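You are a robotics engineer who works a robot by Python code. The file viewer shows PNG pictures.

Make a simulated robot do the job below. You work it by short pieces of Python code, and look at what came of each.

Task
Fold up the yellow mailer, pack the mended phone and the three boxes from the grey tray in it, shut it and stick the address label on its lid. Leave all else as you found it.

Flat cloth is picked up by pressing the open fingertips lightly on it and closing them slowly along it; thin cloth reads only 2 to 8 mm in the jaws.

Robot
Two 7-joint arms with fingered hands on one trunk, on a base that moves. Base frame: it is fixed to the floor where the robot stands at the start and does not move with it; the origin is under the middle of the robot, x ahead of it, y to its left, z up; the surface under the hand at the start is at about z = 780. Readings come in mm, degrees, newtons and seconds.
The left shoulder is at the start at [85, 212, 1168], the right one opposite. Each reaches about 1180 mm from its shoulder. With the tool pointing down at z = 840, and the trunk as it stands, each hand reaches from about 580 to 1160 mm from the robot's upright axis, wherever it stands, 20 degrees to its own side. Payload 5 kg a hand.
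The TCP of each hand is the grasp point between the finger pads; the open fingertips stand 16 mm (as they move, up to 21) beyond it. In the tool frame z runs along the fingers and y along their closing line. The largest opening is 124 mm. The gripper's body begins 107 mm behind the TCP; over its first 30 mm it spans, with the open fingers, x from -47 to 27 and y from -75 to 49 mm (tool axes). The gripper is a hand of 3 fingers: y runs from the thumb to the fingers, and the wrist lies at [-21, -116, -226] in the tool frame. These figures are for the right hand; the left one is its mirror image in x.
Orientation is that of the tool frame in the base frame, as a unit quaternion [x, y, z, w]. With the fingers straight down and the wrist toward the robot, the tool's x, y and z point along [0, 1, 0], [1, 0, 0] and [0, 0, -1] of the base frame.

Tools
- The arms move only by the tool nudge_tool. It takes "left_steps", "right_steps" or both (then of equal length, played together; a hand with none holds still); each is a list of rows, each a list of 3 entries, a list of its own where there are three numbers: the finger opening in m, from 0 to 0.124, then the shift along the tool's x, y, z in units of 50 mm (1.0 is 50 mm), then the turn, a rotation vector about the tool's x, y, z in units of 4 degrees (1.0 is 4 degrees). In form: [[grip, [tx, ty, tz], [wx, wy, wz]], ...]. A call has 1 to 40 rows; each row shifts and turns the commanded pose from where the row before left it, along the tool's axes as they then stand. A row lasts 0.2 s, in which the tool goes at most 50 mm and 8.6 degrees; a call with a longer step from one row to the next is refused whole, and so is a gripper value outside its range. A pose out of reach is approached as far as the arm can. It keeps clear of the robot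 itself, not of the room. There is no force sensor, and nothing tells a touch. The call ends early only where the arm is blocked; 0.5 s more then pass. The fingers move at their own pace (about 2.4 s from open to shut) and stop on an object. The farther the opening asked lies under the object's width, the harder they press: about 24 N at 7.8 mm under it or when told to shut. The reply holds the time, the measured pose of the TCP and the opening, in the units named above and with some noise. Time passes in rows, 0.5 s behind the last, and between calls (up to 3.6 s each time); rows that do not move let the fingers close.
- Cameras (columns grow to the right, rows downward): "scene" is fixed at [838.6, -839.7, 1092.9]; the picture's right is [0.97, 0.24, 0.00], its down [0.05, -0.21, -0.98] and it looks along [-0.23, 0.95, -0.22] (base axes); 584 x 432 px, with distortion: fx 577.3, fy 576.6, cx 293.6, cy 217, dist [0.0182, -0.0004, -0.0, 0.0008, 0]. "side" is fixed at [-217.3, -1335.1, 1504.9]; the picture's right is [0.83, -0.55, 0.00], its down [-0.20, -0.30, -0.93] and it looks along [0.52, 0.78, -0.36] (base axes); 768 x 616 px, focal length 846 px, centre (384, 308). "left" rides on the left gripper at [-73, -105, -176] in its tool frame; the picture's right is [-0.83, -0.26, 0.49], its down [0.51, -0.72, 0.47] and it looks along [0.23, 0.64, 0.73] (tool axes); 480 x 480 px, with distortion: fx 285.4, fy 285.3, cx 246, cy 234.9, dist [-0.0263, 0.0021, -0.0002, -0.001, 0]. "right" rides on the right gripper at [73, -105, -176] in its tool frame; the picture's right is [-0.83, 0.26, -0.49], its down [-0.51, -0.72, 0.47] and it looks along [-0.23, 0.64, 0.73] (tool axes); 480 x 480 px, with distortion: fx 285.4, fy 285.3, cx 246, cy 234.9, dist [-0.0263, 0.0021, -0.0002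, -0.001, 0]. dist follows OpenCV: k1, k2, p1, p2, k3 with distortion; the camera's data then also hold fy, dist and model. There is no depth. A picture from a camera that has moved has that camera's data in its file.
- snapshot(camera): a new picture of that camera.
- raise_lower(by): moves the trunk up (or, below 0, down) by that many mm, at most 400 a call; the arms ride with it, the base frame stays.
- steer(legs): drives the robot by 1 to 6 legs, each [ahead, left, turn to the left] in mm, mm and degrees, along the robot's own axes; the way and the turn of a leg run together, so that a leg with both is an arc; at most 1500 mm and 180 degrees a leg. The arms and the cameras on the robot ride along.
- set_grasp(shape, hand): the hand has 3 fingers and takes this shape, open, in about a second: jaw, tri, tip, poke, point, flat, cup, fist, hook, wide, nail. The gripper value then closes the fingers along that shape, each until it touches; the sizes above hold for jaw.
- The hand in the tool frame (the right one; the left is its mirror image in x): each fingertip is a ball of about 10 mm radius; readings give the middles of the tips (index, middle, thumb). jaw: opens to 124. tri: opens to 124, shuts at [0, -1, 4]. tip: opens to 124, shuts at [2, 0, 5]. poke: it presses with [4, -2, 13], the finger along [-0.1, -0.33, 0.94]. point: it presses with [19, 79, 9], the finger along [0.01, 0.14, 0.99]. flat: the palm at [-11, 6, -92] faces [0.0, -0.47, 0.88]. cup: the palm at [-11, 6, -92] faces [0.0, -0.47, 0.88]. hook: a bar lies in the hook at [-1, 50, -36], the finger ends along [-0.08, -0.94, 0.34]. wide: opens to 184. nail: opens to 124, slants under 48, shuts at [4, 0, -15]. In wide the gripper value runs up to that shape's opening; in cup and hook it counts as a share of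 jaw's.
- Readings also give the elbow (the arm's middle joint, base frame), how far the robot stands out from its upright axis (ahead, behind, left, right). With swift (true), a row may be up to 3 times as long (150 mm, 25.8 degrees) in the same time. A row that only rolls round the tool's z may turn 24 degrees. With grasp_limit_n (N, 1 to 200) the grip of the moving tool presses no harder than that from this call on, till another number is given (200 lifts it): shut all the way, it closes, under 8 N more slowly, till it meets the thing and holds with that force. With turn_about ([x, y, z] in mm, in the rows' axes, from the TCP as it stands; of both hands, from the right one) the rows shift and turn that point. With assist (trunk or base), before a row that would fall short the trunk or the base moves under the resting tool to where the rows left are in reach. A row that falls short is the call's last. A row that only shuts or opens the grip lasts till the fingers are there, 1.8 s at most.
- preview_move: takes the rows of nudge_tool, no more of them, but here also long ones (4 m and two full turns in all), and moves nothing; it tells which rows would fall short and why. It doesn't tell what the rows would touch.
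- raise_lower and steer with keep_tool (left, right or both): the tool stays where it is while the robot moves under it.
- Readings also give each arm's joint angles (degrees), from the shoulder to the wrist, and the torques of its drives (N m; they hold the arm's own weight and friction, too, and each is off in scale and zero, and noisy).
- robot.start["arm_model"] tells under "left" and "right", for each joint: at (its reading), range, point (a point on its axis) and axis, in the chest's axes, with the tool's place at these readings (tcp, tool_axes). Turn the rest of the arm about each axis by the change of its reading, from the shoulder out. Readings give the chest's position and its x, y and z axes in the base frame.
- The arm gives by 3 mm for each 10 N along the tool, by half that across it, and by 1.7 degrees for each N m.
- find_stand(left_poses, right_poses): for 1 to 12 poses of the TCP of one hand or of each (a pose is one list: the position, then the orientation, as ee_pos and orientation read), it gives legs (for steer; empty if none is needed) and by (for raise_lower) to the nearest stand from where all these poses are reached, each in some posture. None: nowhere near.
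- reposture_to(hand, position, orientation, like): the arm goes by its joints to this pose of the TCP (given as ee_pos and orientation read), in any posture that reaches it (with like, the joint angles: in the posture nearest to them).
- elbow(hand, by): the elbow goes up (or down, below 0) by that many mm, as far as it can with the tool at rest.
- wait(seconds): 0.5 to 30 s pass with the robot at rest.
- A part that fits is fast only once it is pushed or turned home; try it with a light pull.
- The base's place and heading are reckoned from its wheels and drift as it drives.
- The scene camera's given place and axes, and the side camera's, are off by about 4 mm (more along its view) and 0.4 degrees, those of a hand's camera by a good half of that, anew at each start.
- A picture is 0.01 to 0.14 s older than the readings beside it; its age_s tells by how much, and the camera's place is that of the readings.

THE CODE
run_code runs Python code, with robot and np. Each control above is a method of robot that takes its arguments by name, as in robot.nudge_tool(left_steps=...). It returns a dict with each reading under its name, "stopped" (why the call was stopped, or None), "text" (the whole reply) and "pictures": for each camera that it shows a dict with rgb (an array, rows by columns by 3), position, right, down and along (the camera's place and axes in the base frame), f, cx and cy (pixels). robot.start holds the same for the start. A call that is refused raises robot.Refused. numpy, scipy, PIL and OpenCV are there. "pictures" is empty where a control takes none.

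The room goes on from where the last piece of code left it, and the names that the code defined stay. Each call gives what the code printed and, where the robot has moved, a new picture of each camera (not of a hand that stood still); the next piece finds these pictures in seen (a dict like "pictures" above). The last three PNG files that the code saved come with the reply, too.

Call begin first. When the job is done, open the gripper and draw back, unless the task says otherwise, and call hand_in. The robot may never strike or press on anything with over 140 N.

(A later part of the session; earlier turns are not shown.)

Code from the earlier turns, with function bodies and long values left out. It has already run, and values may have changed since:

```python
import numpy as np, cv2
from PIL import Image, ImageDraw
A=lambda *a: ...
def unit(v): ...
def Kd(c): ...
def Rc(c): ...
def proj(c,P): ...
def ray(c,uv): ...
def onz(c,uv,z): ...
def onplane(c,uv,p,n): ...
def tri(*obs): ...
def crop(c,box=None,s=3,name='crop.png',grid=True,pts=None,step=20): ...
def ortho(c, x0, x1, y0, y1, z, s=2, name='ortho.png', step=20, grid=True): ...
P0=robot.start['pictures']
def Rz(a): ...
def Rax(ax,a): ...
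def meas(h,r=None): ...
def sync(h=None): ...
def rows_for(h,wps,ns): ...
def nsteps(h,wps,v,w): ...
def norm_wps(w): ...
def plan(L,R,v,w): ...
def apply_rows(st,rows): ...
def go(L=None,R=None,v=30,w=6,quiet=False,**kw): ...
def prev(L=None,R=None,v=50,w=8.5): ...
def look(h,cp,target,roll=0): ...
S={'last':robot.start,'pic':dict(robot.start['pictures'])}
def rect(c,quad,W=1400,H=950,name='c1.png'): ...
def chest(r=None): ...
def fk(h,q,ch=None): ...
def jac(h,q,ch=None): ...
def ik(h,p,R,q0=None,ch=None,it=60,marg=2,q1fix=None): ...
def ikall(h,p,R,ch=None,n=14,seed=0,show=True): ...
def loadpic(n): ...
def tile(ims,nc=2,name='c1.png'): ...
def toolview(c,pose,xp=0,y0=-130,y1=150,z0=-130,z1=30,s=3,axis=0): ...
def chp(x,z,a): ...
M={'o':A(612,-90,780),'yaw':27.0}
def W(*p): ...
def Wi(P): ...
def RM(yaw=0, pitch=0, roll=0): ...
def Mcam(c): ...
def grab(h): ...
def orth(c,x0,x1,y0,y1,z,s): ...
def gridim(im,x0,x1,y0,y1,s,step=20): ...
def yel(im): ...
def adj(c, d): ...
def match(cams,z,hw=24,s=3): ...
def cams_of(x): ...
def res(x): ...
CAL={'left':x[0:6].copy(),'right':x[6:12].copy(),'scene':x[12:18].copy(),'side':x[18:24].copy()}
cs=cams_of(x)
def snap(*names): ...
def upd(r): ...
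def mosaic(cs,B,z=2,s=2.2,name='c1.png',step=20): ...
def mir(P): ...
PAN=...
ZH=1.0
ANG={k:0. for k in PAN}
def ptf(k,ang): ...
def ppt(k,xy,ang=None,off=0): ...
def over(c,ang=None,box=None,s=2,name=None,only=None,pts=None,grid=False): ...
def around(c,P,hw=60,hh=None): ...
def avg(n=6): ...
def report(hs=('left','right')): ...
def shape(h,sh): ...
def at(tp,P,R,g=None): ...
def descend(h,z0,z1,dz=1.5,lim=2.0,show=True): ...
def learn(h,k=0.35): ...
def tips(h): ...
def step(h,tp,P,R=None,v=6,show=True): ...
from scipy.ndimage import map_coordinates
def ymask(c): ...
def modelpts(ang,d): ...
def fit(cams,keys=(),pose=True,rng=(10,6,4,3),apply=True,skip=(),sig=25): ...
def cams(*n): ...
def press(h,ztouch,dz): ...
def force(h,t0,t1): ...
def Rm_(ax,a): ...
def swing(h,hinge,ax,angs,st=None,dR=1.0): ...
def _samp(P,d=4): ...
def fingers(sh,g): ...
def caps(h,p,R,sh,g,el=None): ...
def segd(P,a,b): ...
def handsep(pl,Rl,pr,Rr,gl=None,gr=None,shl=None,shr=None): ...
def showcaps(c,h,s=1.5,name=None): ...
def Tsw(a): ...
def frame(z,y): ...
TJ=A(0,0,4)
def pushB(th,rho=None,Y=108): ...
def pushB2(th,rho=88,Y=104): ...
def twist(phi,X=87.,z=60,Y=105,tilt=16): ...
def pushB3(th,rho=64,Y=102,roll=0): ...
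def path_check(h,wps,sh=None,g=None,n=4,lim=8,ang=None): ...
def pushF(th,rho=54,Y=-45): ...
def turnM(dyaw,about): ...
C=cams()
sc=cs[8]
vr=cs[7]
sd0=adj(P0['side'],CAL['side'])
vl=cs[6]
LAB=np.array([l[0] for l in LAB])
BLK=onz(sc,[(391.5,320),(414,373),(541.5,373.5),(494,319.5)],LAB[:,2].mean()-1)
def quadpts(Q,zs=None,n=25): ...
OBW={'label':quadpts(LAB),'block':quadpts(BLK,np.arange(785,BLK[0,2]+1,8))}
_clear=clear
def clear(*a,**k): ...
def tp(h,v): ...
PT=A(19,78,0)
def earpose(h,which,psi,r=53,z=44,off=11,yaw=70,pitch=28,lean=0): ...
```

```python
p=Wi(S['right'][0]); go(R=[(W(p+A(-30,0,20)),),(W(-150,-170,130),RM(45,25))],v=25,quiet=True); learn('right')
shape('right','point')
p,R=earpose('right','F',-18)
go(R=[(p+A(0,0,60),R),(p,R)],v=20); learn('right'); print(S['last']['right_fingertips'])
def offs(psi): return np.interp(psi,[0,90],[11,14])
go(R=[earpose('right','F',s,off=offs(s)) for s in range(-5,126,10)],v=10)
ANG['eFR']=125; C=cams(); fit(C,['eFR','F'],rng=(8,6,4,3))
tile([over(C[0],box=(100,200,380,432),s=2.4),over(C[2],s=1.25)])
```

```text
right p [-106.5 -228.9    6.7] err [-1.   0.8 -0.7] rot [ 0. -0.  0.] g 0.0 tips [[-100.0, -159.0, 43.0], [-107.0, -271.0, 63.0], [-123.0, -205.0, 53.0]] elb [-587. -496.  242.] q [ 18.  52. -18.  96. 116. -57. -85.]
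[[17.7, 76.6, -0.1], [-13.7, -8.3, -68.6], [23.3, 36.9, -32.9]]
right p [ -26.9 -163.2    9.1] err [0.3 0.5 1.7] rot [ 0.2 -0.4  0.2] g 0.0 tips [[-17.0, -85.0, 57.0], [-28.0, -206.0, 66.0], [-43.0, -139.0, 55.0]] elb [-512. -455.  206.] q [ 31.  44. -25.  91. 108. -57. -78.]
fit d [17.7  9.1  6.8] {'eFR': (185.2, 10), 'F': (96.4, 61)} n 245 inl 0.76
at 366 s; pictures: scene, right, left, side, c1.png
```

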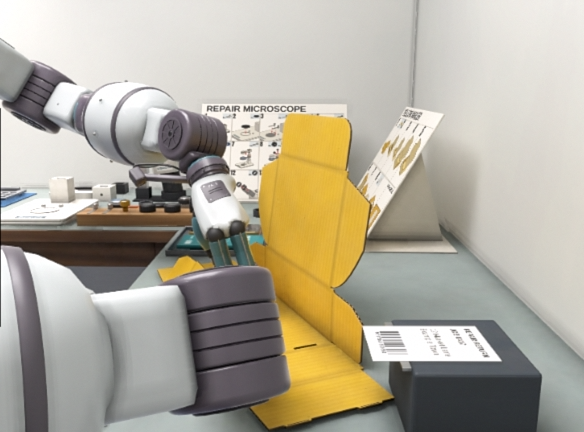

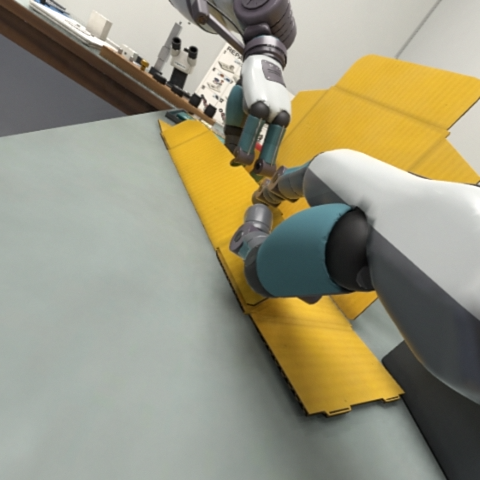

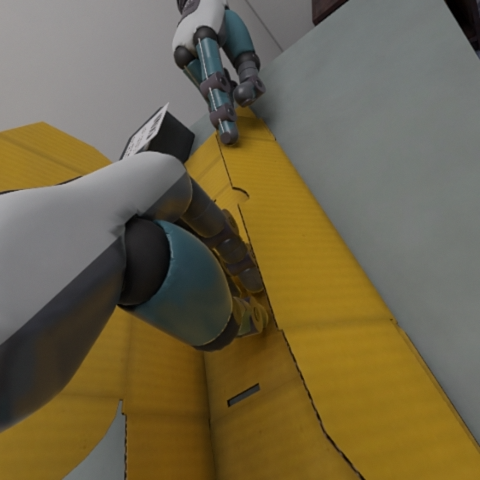

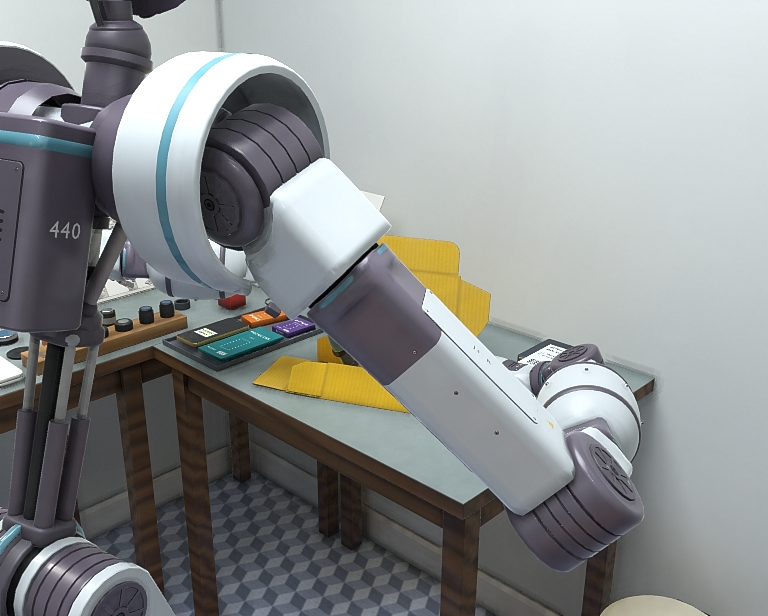

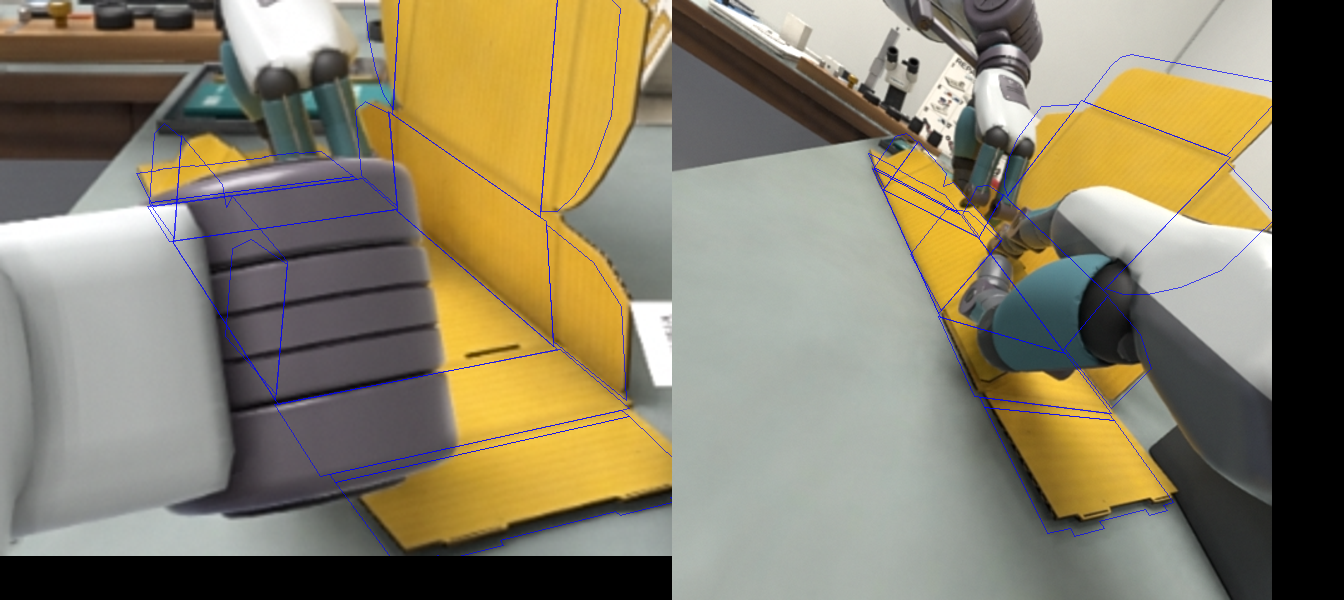

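```python
p=Wi(S['right'][0]); go(R=[(W(p+A(-15,0,20)),),(W(p+A(-70,-10,40)),),(W(-170,-170,130),RM(25,15))],v=14); learn('right')
ANG.update(F=93,eFR=0); C=cams(); fit(C,['F','eFR','B','lid'],rng=(14,10,6,4,3)); print(M); report(['left'])
tile([over(C[0],box=(100,100,440,432),s=2),over(C[2],s=1.38)])
```

```text
right p [-168.8 -171.4  130.4] err [ 1.2 -1.4  0.4] rot [-0.3 -0.1  0. ] g 0.0 tips [[-110.0, -122.0, 151.0], [-187.0, -195.0, 195.0], [-154.0, -139.0, 172.0]] elb [-705. -470.  310.] q [  9.  62. -13. 133.  46. -42.  10.]
fit d [0.2 0.3 0.3] {'F': (96.0, 92), 'eFR': (-0.1, 13), 'B': (88.0, 0), 'lid': (-5.4, 1)} n 526 inl 0.84
{'o': array([ 599.4, -123.9,  780. ]), 'yaw': np.float64(37.930236996571914)}
left p [ 2.4 55.7 20. ] err [ 3.   0.3 10.5] rot [ 0.4 -0.6  0.2] g 4.0 tips [[-6.0, 43.0, 15.0], [18.0, 42.0, 18.0], [4.0, 68.0, 15.0]] elb [-213.  585.  288.] q [ 64.  40. -71. 101.  70. -42. -34.]
at 369 s; pictures: scene, right, side, c1.png
```

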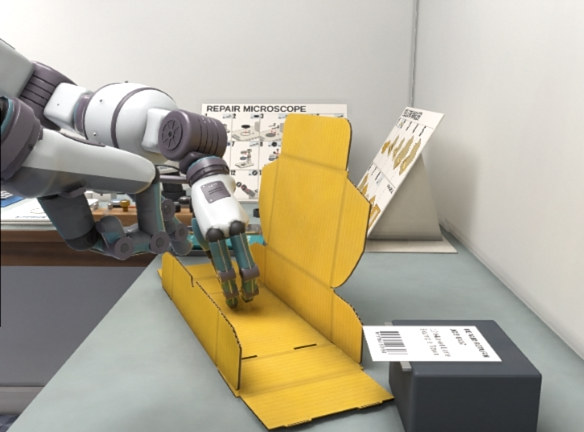

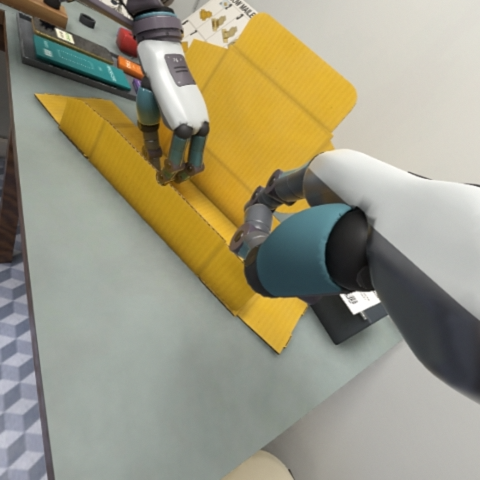

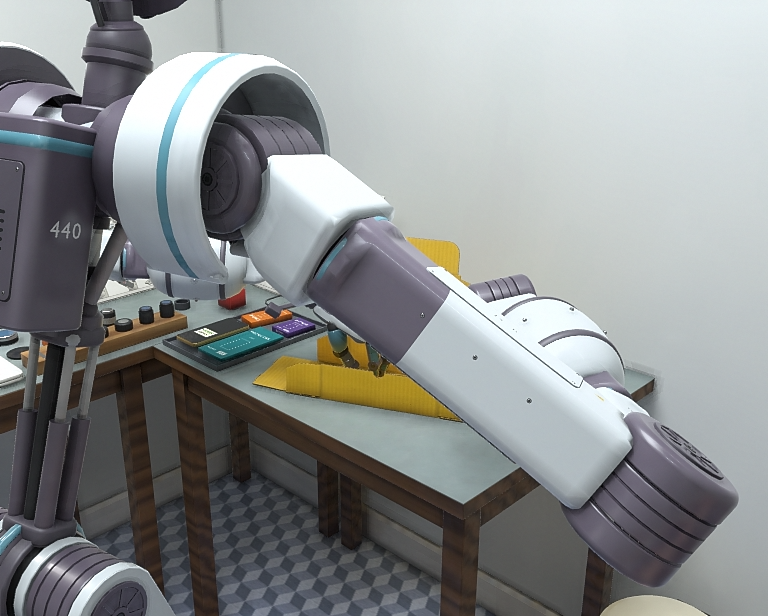

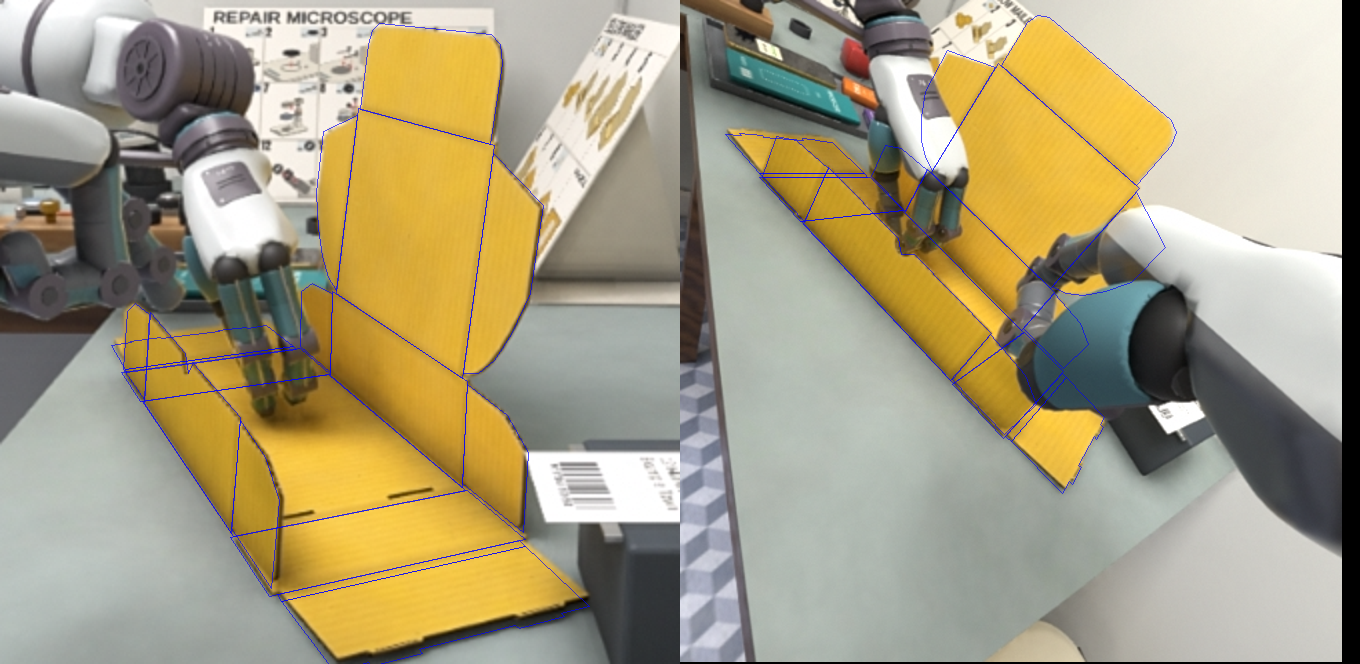

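```python
sd=snap('side'); sc1=snap('scene')
E=onz(sd0,[(463,503),(655,378)],780); E2=onz(adj(loadpic('023_side'),CAL['side']),[(156,347)],780); print('table',E,E2)
print('tray',onz(sc,[(165,255.5),(327,256)],780),onz(cs[7],[(200,83)],780))
print('block now',onz(sc1,[(391.5,320),(414,373)],854), 'was',BLK[:2])
a=crop(sc1,(370,300,560,432),3,None); b=crop(sc,(370,300,560,432),3,None)
Ms=dict(M); M.update(o=A(590,-130,780),yaw=12.3)
im=mosaic(cs[:8],(-230,330,-420,520),z=0,s=1.25,name=None,step=50); d=ImageDraw.Draw(im); T_=dict(M); M.update(Ms)
for k in PAN:
    P=(W(ppt(k,PAN[k][3]))-T_['o'])@Rz(12.3); L=[((520-y)*1.25,(330-x)*1.25) for x,y,_ in P]; d.line(L+L[:1],fill=(255,0,0))
im.save('c1.png'); tile([a,b],2,'c2.png')
```

```text
table [[ 484.2 -492.2  780. ]
 [1071.3 -357.1  780. ]] [[293.9 318.3 780. ]]
tray [[356.1 135.4 780. ]
 [652.2 208.4 780. ]] [[651.8 210.8 780. ]]
block now [[ 804.2 -249.   854. ]
 [ 831.5 -359.7  854. ]] was [[ 804.2 -249.   854. ]
 [ 831.5 -359.7  854. ]]
at 369 s; pictures: c1.png, c2.png
```

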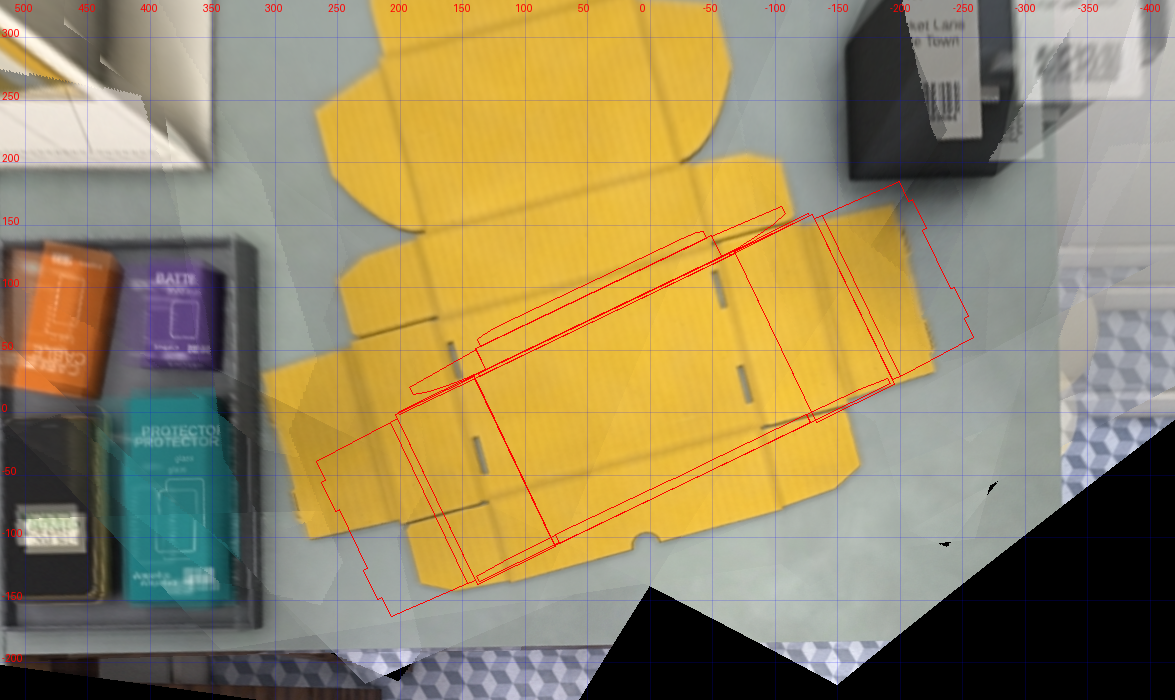

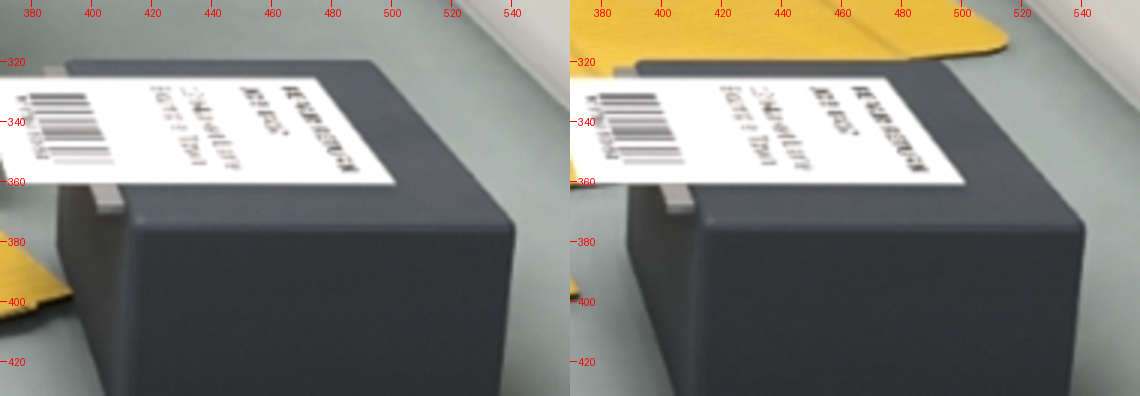

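```python
p=Wi(S['left'][0]); go(L=[(W(p+A(0,0,40)),),(W(-10,130,150),)],v=20,quiet=True); learn('left')
shape('right','jaw'); go(R=(None,None,0.035),quiet=True)
C=cams(); fit(C,['F','B','lid'],rng=(8,6,4,3))
def pinchF(Y=-35,pitch=8,z=50):
    G=ppt('F',(-74-z,Y)); R=RM(0,pitch)
    go(R=[(W(G+A(-10,0,70)),R),(W(G+A(0,0,35)),R)],v=25,quiet=True); learn('right')
    go(R=(W(G),R),v=12,quiet=True); go(R=(None,None,0.0),quiet=True); upd(robot.wait(seconds=0.5))
def carry(o1,yaw1,h='right',v=6,dz=0):
    p,R,_=S[h]; c0=M['o'].copy(); dy=yaw1-M['yaw']; wl=[]
    for t in np.linspace(0,1,4)[1:]: wl.append((c0+(A(o1)-c0)*t+Rz(dy*t)@(p-c0)+A(0,0,dz),Rz(dy*t)@R))
    go(**{h[0].upper():wl},v=v,w=1.5,quiet=True); M['o']=A(o1); M['yaw']=yaw1
pinchF(); report(['right'])
carry((556,-146,780),21)
C=cams(); fit(C,['F','B','lid'],rng=(14,10,6,4,3)); print(M)
tile([over(C[0],box=(60,100,440,432),s=1.9),over(C[1],s=1.3)])
```

```text
fit d [-0.7 -0.1 -0. ] {'F': (83.0, 106), 'B': (88.1, 0), 'lid': (-6.0, 1)} n 612 inl 0.78
right p [-81.  -33.7  50.4] err [-0.9  1.3 -0.2] rot [-0.1  0.1  0.1] g 2.6 tips [[-69.0, -26.0, 48.0], [-68.0, -49.0, 48.0], [-87.0, -34.0, 48.0]] elb [-585. -273.  120.] q [ 24.  28. -32. 124.   5. -74.  32.]
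fit d [0.1 0.1 0.5] {'F': (85.7, 83), 'B': (87.9, 0), 'lid': (-6.5, 3)} n 591 inl 0.75
{'o': array([ 556.1, -145.9,  780. ]), 'yaw': np.float64(21.547712505944332)}
at 386 s; pictures: scene, right, left, side, c1.png
```

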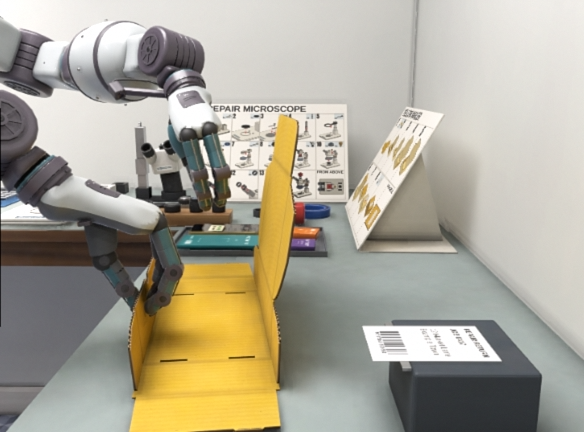

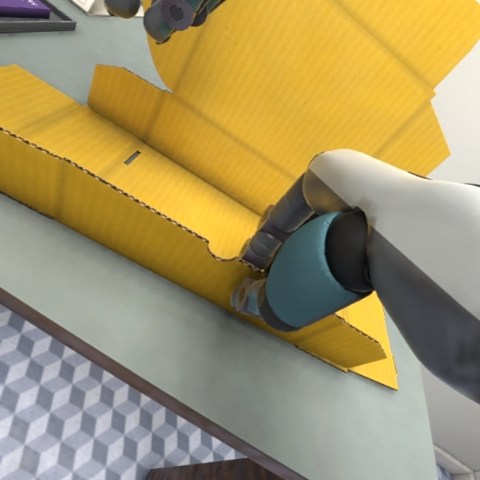

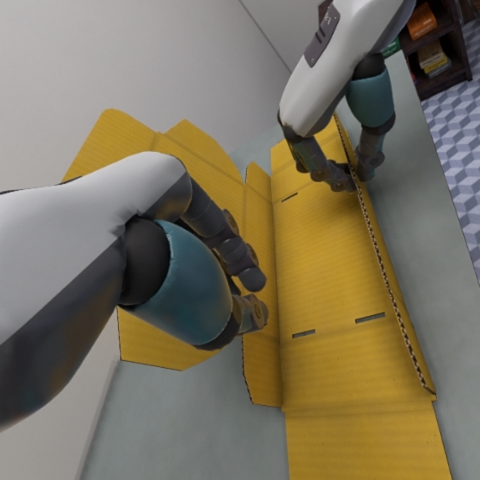

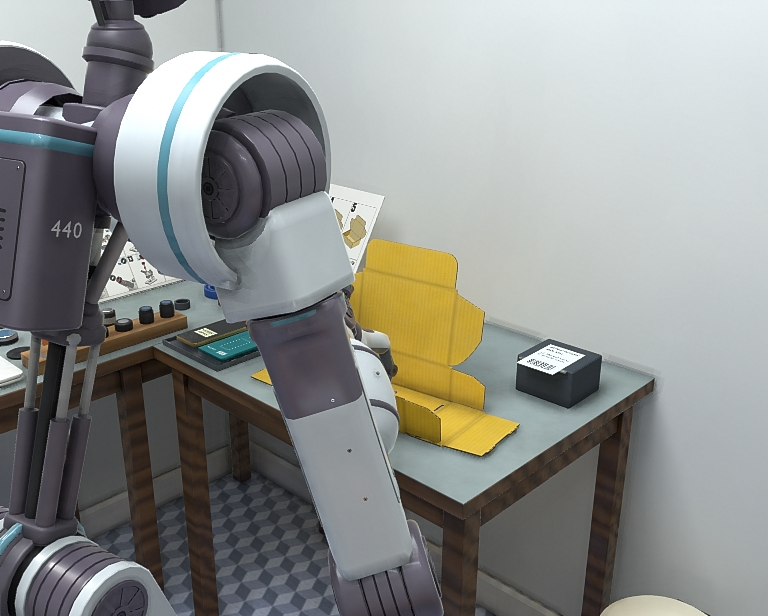

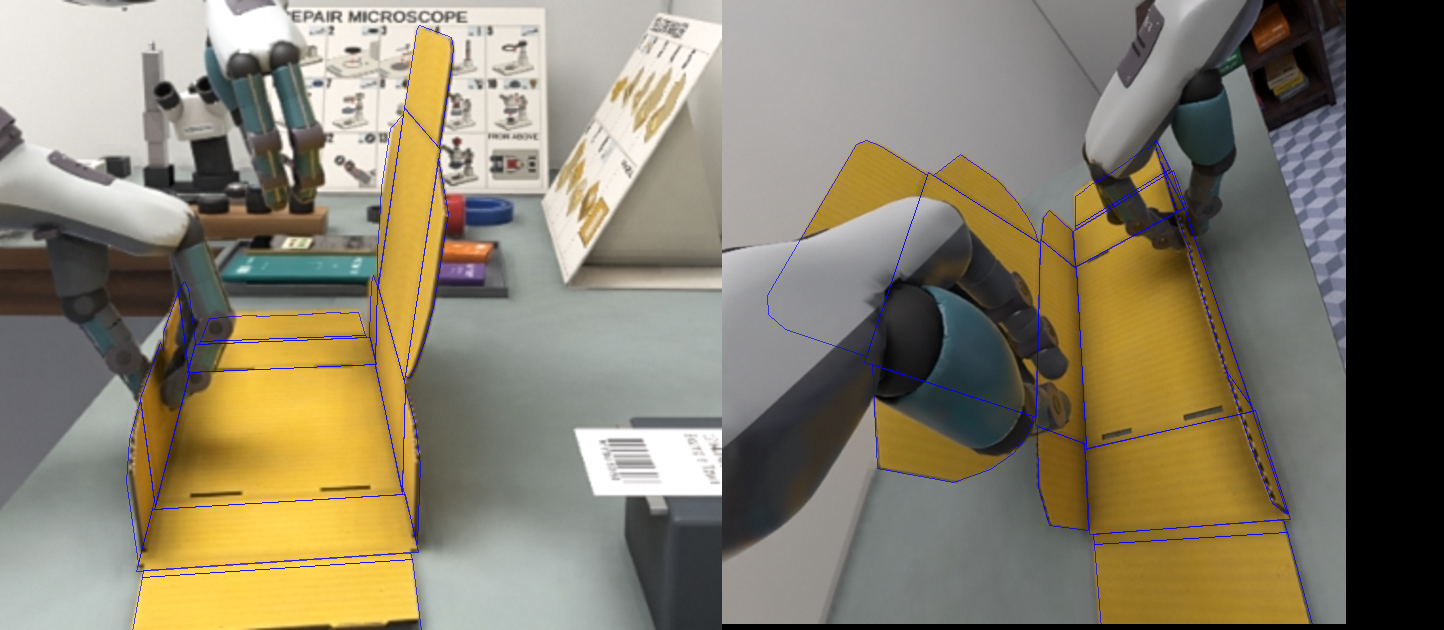

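```python
go(R=(W(Wi(S['right'][0])+A(2,0,0)),),v=2,quiet=True)
go(R=(None,None,0.035),quiet=True); p=Wi(S['right'][0])
go(R=[(W(p+A(-5,0,50)),),(W(-150,-170,130),RM(35,20))],v=22,quiet=True); learn('right'); shape('right','point')
RLh=Rm_((0,1,0),-8)@RM(-90,0)
wl=[(W(-12,70,110),RLh,0.07),at(TJ,(-5,52,40),RLh)]; path_check('left',wl)
go(L=wl,v=20,quiet=True); learn('left'); press('left',17,7)
C=cams(); fit(C,['F','B','lid'],rng=(8,6,4,3))
def earp(h,which,psi,r=60,z=18,**k):
    yaw=np.interp(psi,[0,110],[25,88]) if which=='F' else np.interp(psi,[0,40,90],[115,100,80])
    return earpose(h,which,psi,r,z,k.get('off',13.5),k.get('yaw',yaw),k.get('pitch',20),k.get('lean',0))
q=None
for psi in (-15,0,30,60,90,110,135):
    p,R=earp('right','F',psi); q,e,el=ik('right',p,R,q); clear('right',p,R,'point',ang={'eFR':max(psi,0),'F':89},lim=12,el=el)
print(q,handsep(*S['left'][:2],p,R))
```

```text
left p [-5.8 50.9 19.6] err [-0.7 -0.7  9.6] rot [-0.6  0.1  0.1] g 68.5 tips [[-13.0, 8.0, 14.0], [10.0, 6.0, 17.0], [-5.0, 96.0, 15.0]] elb [-303.  496.  299.] q [ 68.  39. -74. 100.  80. -52. -48.]
 force~ [-2.3 -1.3 17.3] [[-7.8, 42.7, 5.0], [15.0, 44.7, 4.9], [0.1, -45.2, 4.6]]
fit d [0.1 0.5 0.2] {'F': (87.5, 95), 'B': (88.5, 0), 'lid': (-6.8, 4)} n 538 inl 0.65
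right [-160. -214.   -9.] ix2-table:8 
right [-145. -220.   -9.] ix1-eFR:7 ix2-eFR:2 
right [ -96. -234.   -9.] ix1-eFR:8 ix2-eFR:2 
right [ -49. -226.   -9.] ix1-eFR:9 ix2-eFR:2 
right [ -12. -201.   -9.] ix1-eFR:9 ix2-eFR:3 
right [   4. -178.   -9.] ix1-eFR:10 ix2-eFR:4 
right [  -5. -153.   -9.] ix1-eFR:9 ix2-eFR:4 
[ 108.1   47.4 -143.7   94.    21.8   31.3   39.7] (49, 'md0', 'ix1')
at 396 s; pictures: scene, right, left, side
```

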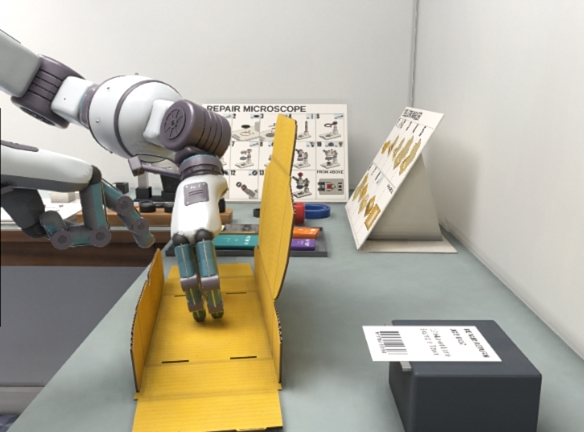

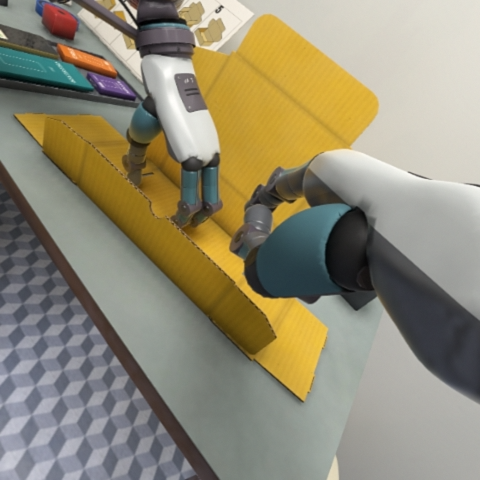

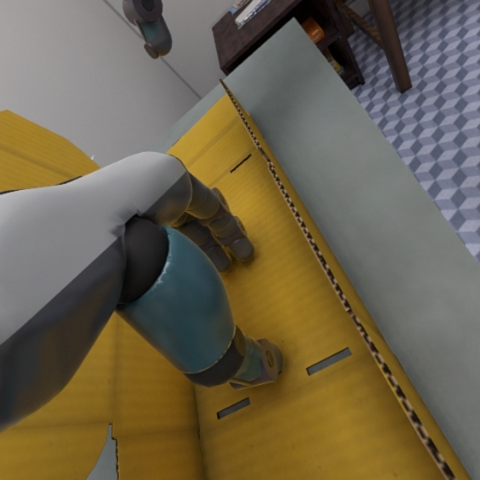

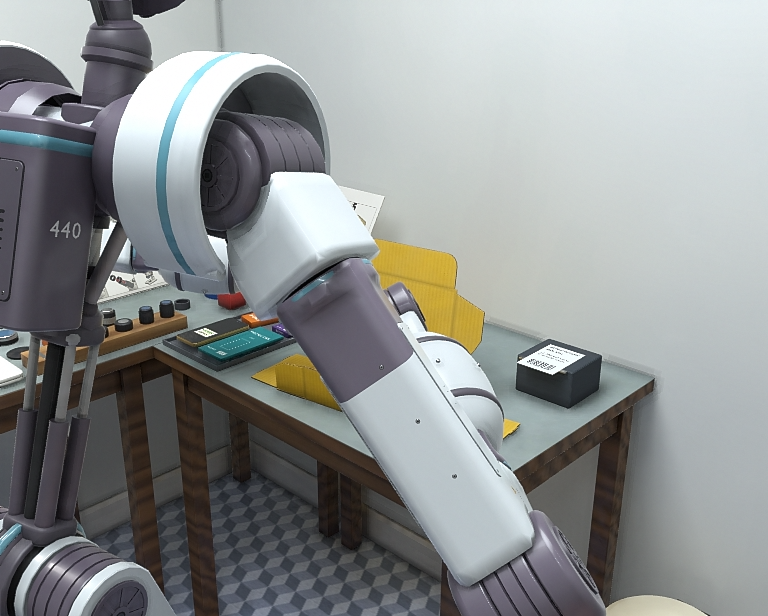

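```python
p,R=earp('right','F',-15)
go(R=[(p+A(0,0,70),R),(p,R)],v=18,quiet=True); learn('right')
go(R=[earp('right','F',s) for s in range(-5,46,10)],v=9)
ANG['eFR']=42; C=cams(); fit(C,['eFR','F'],rng=(8,6,4,3))
tile([over(C[0],box=(80,200,360,432),s=2.4),over(C[1],box=(130,20,400,270),s=2.3)])
```

```text
right p [ -73.2 -221.2  -11.8] err [-1.4 11.1 -3.1] rot [-0.6  1.6 -4.8] g 118.7 tips [[-35.0, -155.0, 13.0], [-84.0, -252.0, 51.0], [-71.0, -188.0, 32.0]] elb [-454. -657.  357.] q [ 24.  70. -48. 117.  31. -12.  22.]
fit d [ 1.2  1.9 -0.2] {'eFR': (45.1, 8), 'F': (87.8, 100)} n 458 inl 0.77
at 402 s; pictures: scene, right, side, c1.png
```

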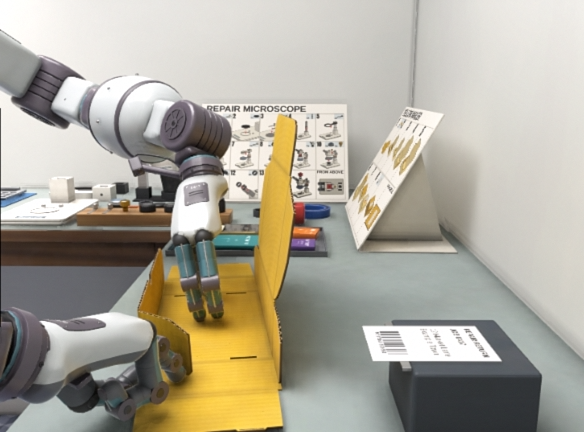

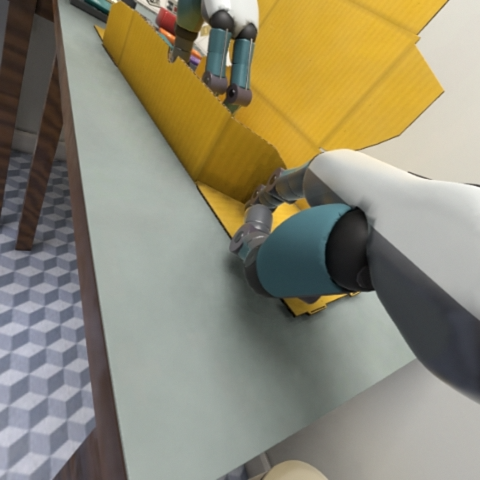

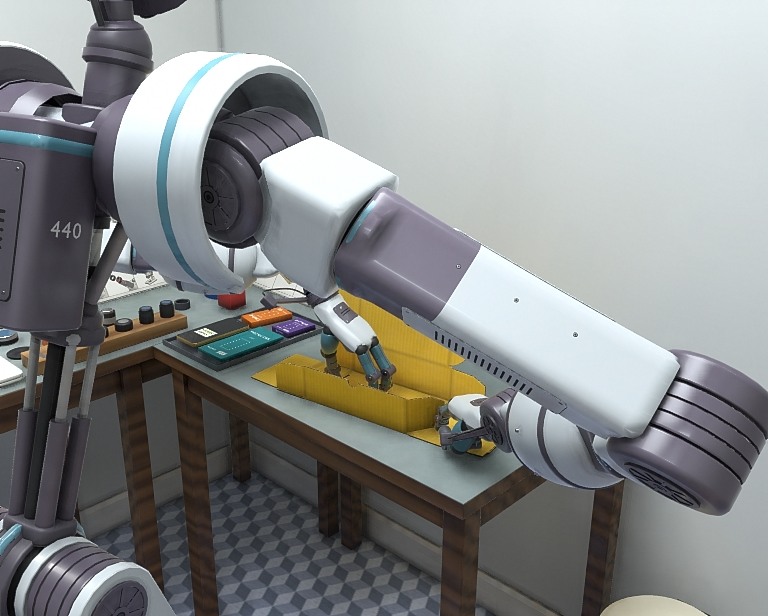

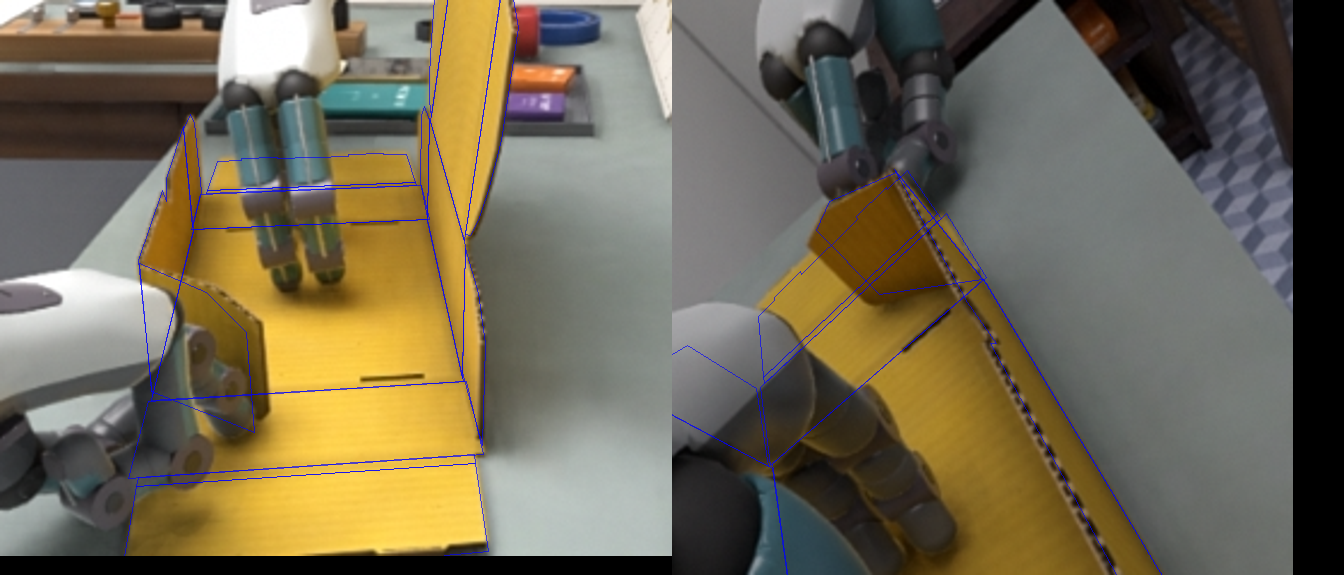

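```python
lib7=r'''
def vis(c,P,ang,own):
    o=Wi(c['position']); ok=np.ones(len(P),bool)
    for k in PAN:
        if k in own: continue
        R,t=ptf(k,ang); a=(o-t)@R; b=(P-t)@R; s=(ZH-a[2])/(b[:,2]-a[2]+1e-9); X=a+(b-a)*s[:,None]
        poly=np.array(PAN[k][3],np.float32); L=np.linalg.norm(b-a,axis=1)
        for i in np.where((s>0)&((1-s)*L>4)&ok)[0]:
            if cv2.pointPolygonTest(poly,(float(X[i,0]),float(X[i,1])),False)>0: ok[i]=False
    return ok
def scan(C,key,lo,hi,pans=None,st=1.5,apply=True,link=()):
    pans=pans or [key]; sc=[]; As=np.arange(lo,hi+.1,st); G=[]
    for c in C:
        g=np.log(cv2.GaussianBlur(c['rgb'][...,0].astype(np.float32),(0,0),.8)+15); G.append((cv2.Sobel(g,5,1,0),cv2.Sobel(g,5,0,1),cv2.GaussianBlur(ymask(c),(0,0),2)))
    E=[]
    for k in pans:
        P=A(PAN[k][3])
        for a,b in zip(P[:-1],P[1:]):
            n=max(1,int(np.linalg.norm(b-a)/5)); E+=[(k,a+(b-a)*(i+.5)/n,unit(b-a)) for i in range(n)]
    for v in As:
        ang=dict(ANG); ang[key]=v
        for l in link: ang[l]=v
        P=np.vstack([np.atleast_2d(ppt(k,[e[1] for e in E if e[0]==k],ang)) for k in pans]); P2=np.vstack([np.atleast_2d(ppt(k,[e[1]+e[2] for e in E if e[0]==k],ang)) for k in pans]); s=0
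        for c,(gx,gy,ym) in zip(C,G):
            ok=vis(c,P,ang,pans); u=proj(c,W(P)); d=proj(c,W(P2))-u; d/=np.linalg.norm(d,axis=1)[:,None]+1e-9; f=lambda im:map_coordinates(im,[u[:,1],u[:,0]],order=1)
            gn=abs(f(gx)*d[:,1]-f(gy)*d[:,0])-abs(f(gx)*d[:,0]+f(gy)*d[:,1])
            s+=(np.clip(gn,0,.5)*ok*(f(ym)>.45)).sum()
        sc.append(s)
    sc=np.convolve(np.pad(sc,1,'edge'),[.25,.5,.25],'valid'); i=int(np.argmax(sc)); print('scan',key,round(As[i],1),'score',round(sc[i],1),'med',round(float(np.median(sc)),1))
    if apply:
        for l in (key,)+tuple(link): ANG[l]=float(As[i])
'''
open('lib7.py','w').write(lib7); exec(lib7)
upd(robot.wait(seconds=1.5)); report(['right']); print(S['last']['text'][-600:])
C=cams(); scan(C,'eFR',30,80)
```

```text
right p [ -73.8 -223.   -11.4] err [-1.5 11.3 -2.7] rot [-0.6  1.5 -5. ] g 118.7 tips [[-37.0, -158.0, 14.0], [-85.0, -254.0, 52.0], [-72.0, -190.0, 32.0]] elb [-451. -662.  357.] q [ 24.  70. -48. 117.  31. -12.  22.]
6]
right_orientation: [0.193, 0.968, 0.159, 0.025]
right_grip_width: 118.7
right_shape: point
right_fingertips: [[18.6, 76.7, -0.7], [-12.6, -8.3, -69.4], [22.2, 37.7, -32.9]]
right_joint angles: [24.1, 69.5, -47.8, 117.1, 31.2, -12.3, 22.2]
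right_joint torques: [15.05, 24.81, 12.62, 10.7, 0.21, 1.85, 0.4]
right_elbow: [381.5, -925.1, 1137.3]
trunk travel left (down, up): [-511.0, 52.0]
robot x, y, heading: [3.2, -389.7, 27.1]
stands out: [671.0, 260.0, 575.0, 742.0]
chest position: [23.3, -378.9, 1330.6]
chest axes: [[0.8462, 0.4375, -0.3043], [-0.4592, 0.8883, 0.0], [0.2703, 0.1397, 0.9526]]
scan eFR 52.5 score 26.6 med 10.2
at 403 s; pictures: scene, side
```

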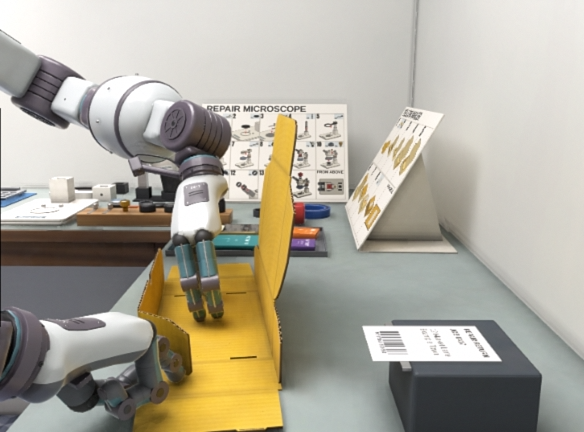

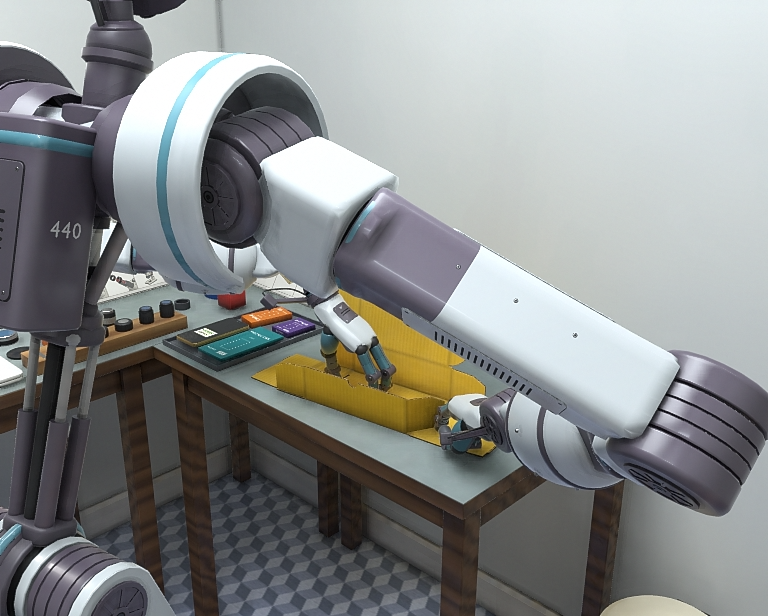

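```python
_go=go
def go(L=None,R=None,**k):
    ok=_go(L,R,**k); t=S['last']['text']
    extra=[l for l in t.split('\n') if not l.startswith(('time_s','left_','right_','trunk travel','robot x','stands out','chest ','left joints allow','right joints allow'))]
    if extra: print('NOTE',extra)
    return ok
r=upd(robot.elbow(hand='right',by=-150)); print(r['stopped'],r['text'][:200]); report(['right']); sync('right')
prev(R=[earp('right','F',s) for s in range(55,136,10)])
```

```text
None time_s: 405.3
left_ee_pos: [533.3, -101.7, 799.6]
left_orientation: [0.98, 0.185, 0.069, -0.007]
left_grip_width: 66.4
left_shape: jaw
left_fingertips: [[-8.3, 42.8, 3.5], [15.4, 44.3, 5.2], [1.4, -44
right p [ -73.7 -221.4  -11.6] err [-1.4 12.9 -2.9] rot [-0.5  1.6 -4.8] g 118.7 tips [[-36.0, -156.0, 13.0], [-85.0, -252.0, 51.0], [-72.0, -188.0, 32.0]] elb [-573. -569.  209.] q [  0.  45.  -8. 117.  63. -36. -28.]
every row is in reach
right fingertips at the last pose, as now bent (base frame): [[565.0, -225.0, 795.0], [631.0, -312.0, 831.0], [578.0, -273.0, 812.0]]
at 405 s; pictures: scene, side
```

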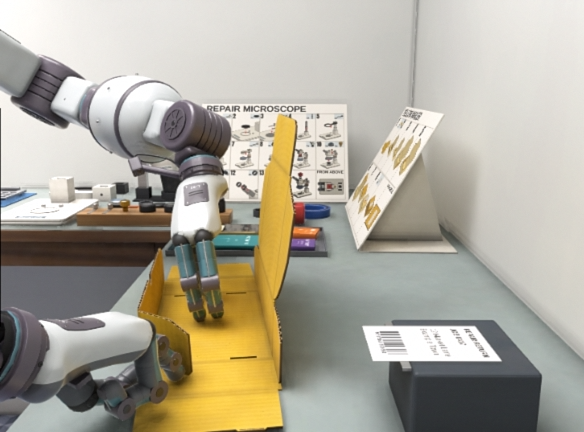

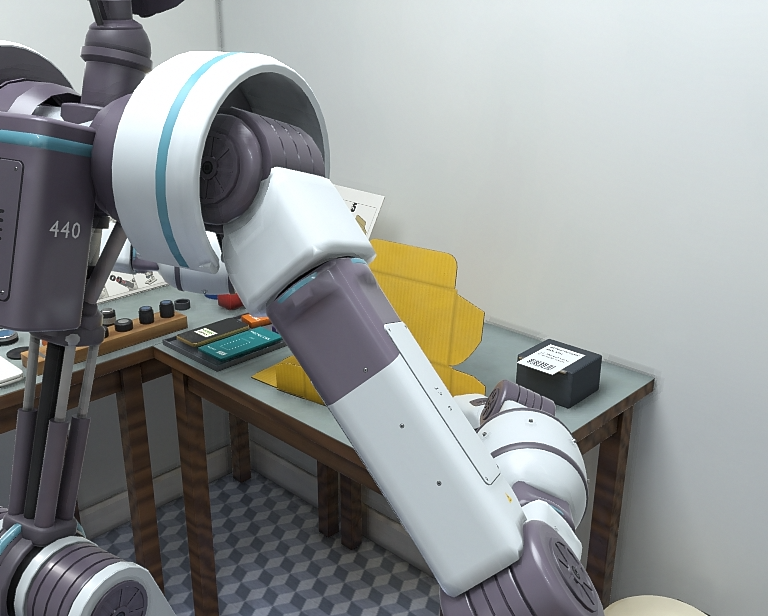

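```python
go(R=[earp('right','F',s) for s in range(55,96,10)],v=9)
go(R=[earp('right','F',s) for s in range(105,126,10)],v=9)
C=cams(); ANG['eFR']=125; fit(C,['F'],rng=(6,4,3),skip=('eFR',)); scan(C,'eFR',100,150)
tile([over(C[0],box=(80,200,360,432),s=2.4),over(C[1],box=(130,20,400,270),s=2.3)])
```

```text
right p [  -7.6 -195.7  -10.2] err [-0.8 -0.4 -1.5] rot [-0.1 -0.  -0.2] g 0.0 tips [[-13.0, -120.0, 16.0], [-1.0, -229.0, 52.0], [-25.0, -168.0, 34.0]] elb [-428. -548.  204.] q [ 26.  45. -21.  97.  97. -59. -70.]
right p [  -0.4 -162.2  -11.8] err [-0.7 -0.2 -3.1] rot [ 0.1  0.  -0.1] g 0.0 tips [[-17.0, -88.0, 14.0], [11.0, -194.0, 51.0], [-22.0, -137.0, 32.0]] elb [-391. -523.  196.] q [ 32.  42. -25.  93.  97. -66. -75.]
fit d [0.3 2.2 0.1] {'F': (86.6, 82)} n 447 inl 0.83
scan eFR 122.5 score 12.7 med 9.7
at 410 s; pictures: scene, right, side, c1.png
```

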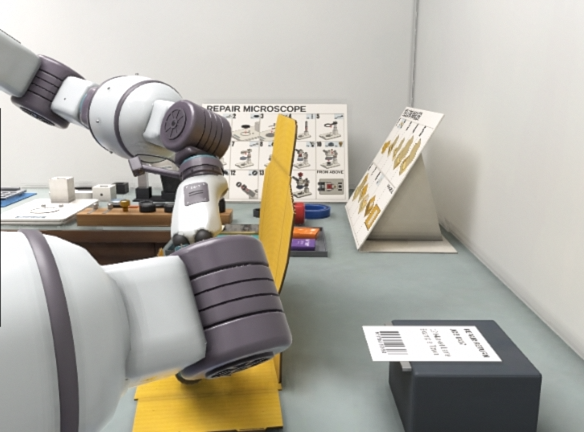

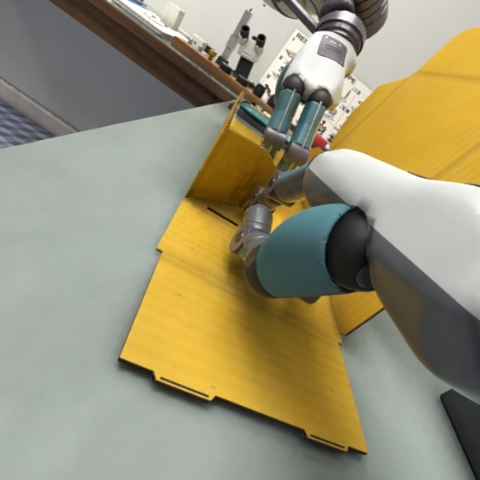

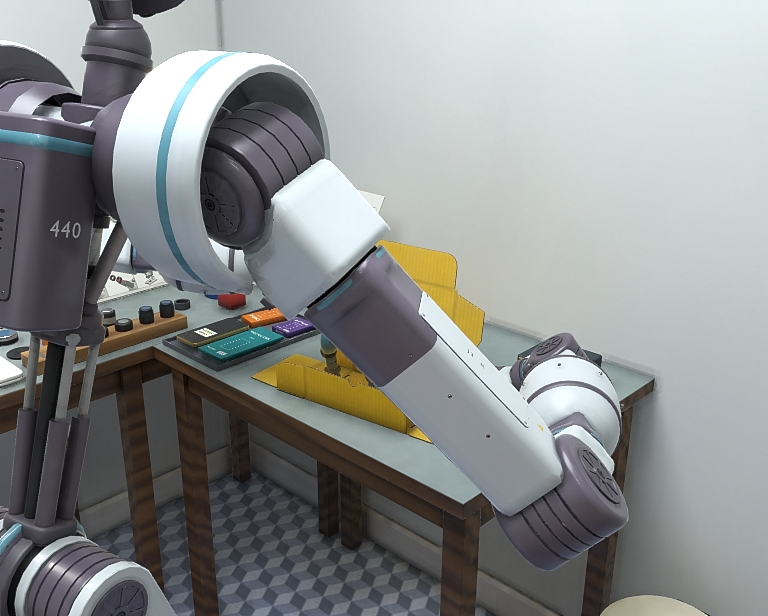

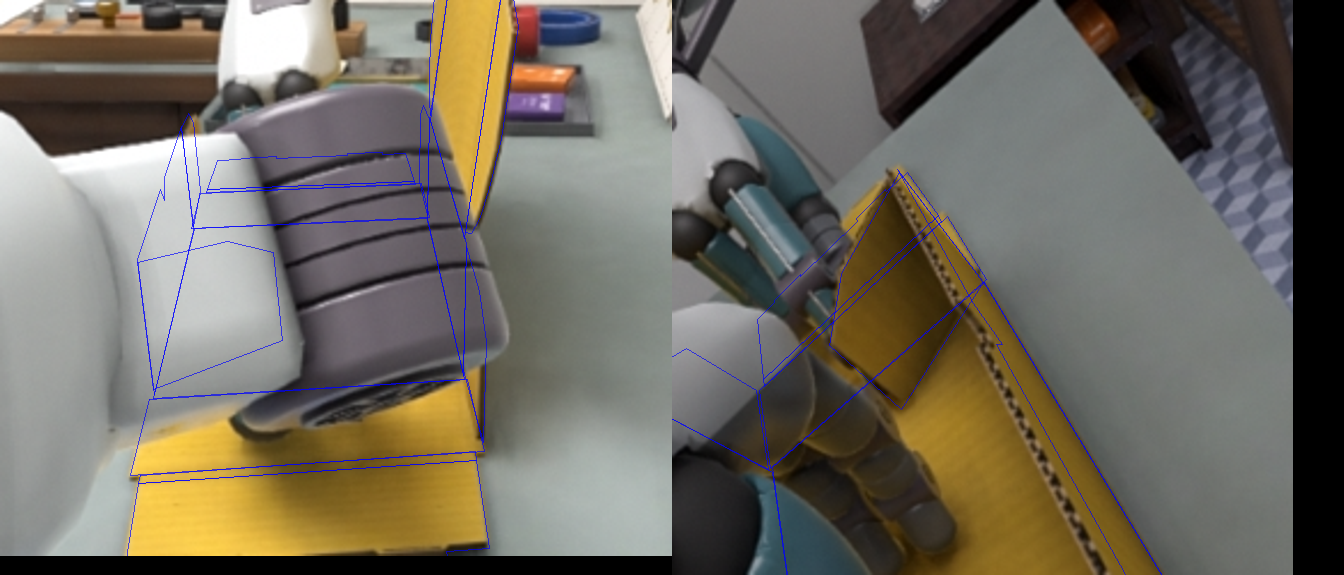

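```python
go(R=[earp('right','F',s,z=20) for s in (131,137)],v=6,quiet=True)
C=cams('left'); scan(C,'eFR',115,150)
go(R=[earp('right','F',s,z=21) for s in (125,110,95,80,68)],v=10)
C=cams(); scan(C,'eFR',70,110); fit(C,['F'],rng=(6,4,3))
tile([over(C[0],box=(80,200,360,432),s=2.4),over(C[1],box=(130,20,400,270),s=2.3)])
```

```text
scan eFR 137.5 score 8.7 med 4.6
right p [ -37.8 -220.9   -8.6] err [-0.2 -0.2 -2.9] rot [-0.   0.3  0.2] g 0.0 tips [[-23.0, -146.0, 18.0], [-40.0, -255.0, 54.0], [-47.0, -189.0, 35.0]] elb [-493. -585.  225.] q [ 13.  49. -16. 107.  90. -44. -57.]
scan eFR 88.0 score 27.0 med 16.0
fit d [-0.1 -2.2 -0.1] {'F': (89.5, 82)} n 446 inl 0.73
at 414 s; pictures: scene, right, side, c1.png
```

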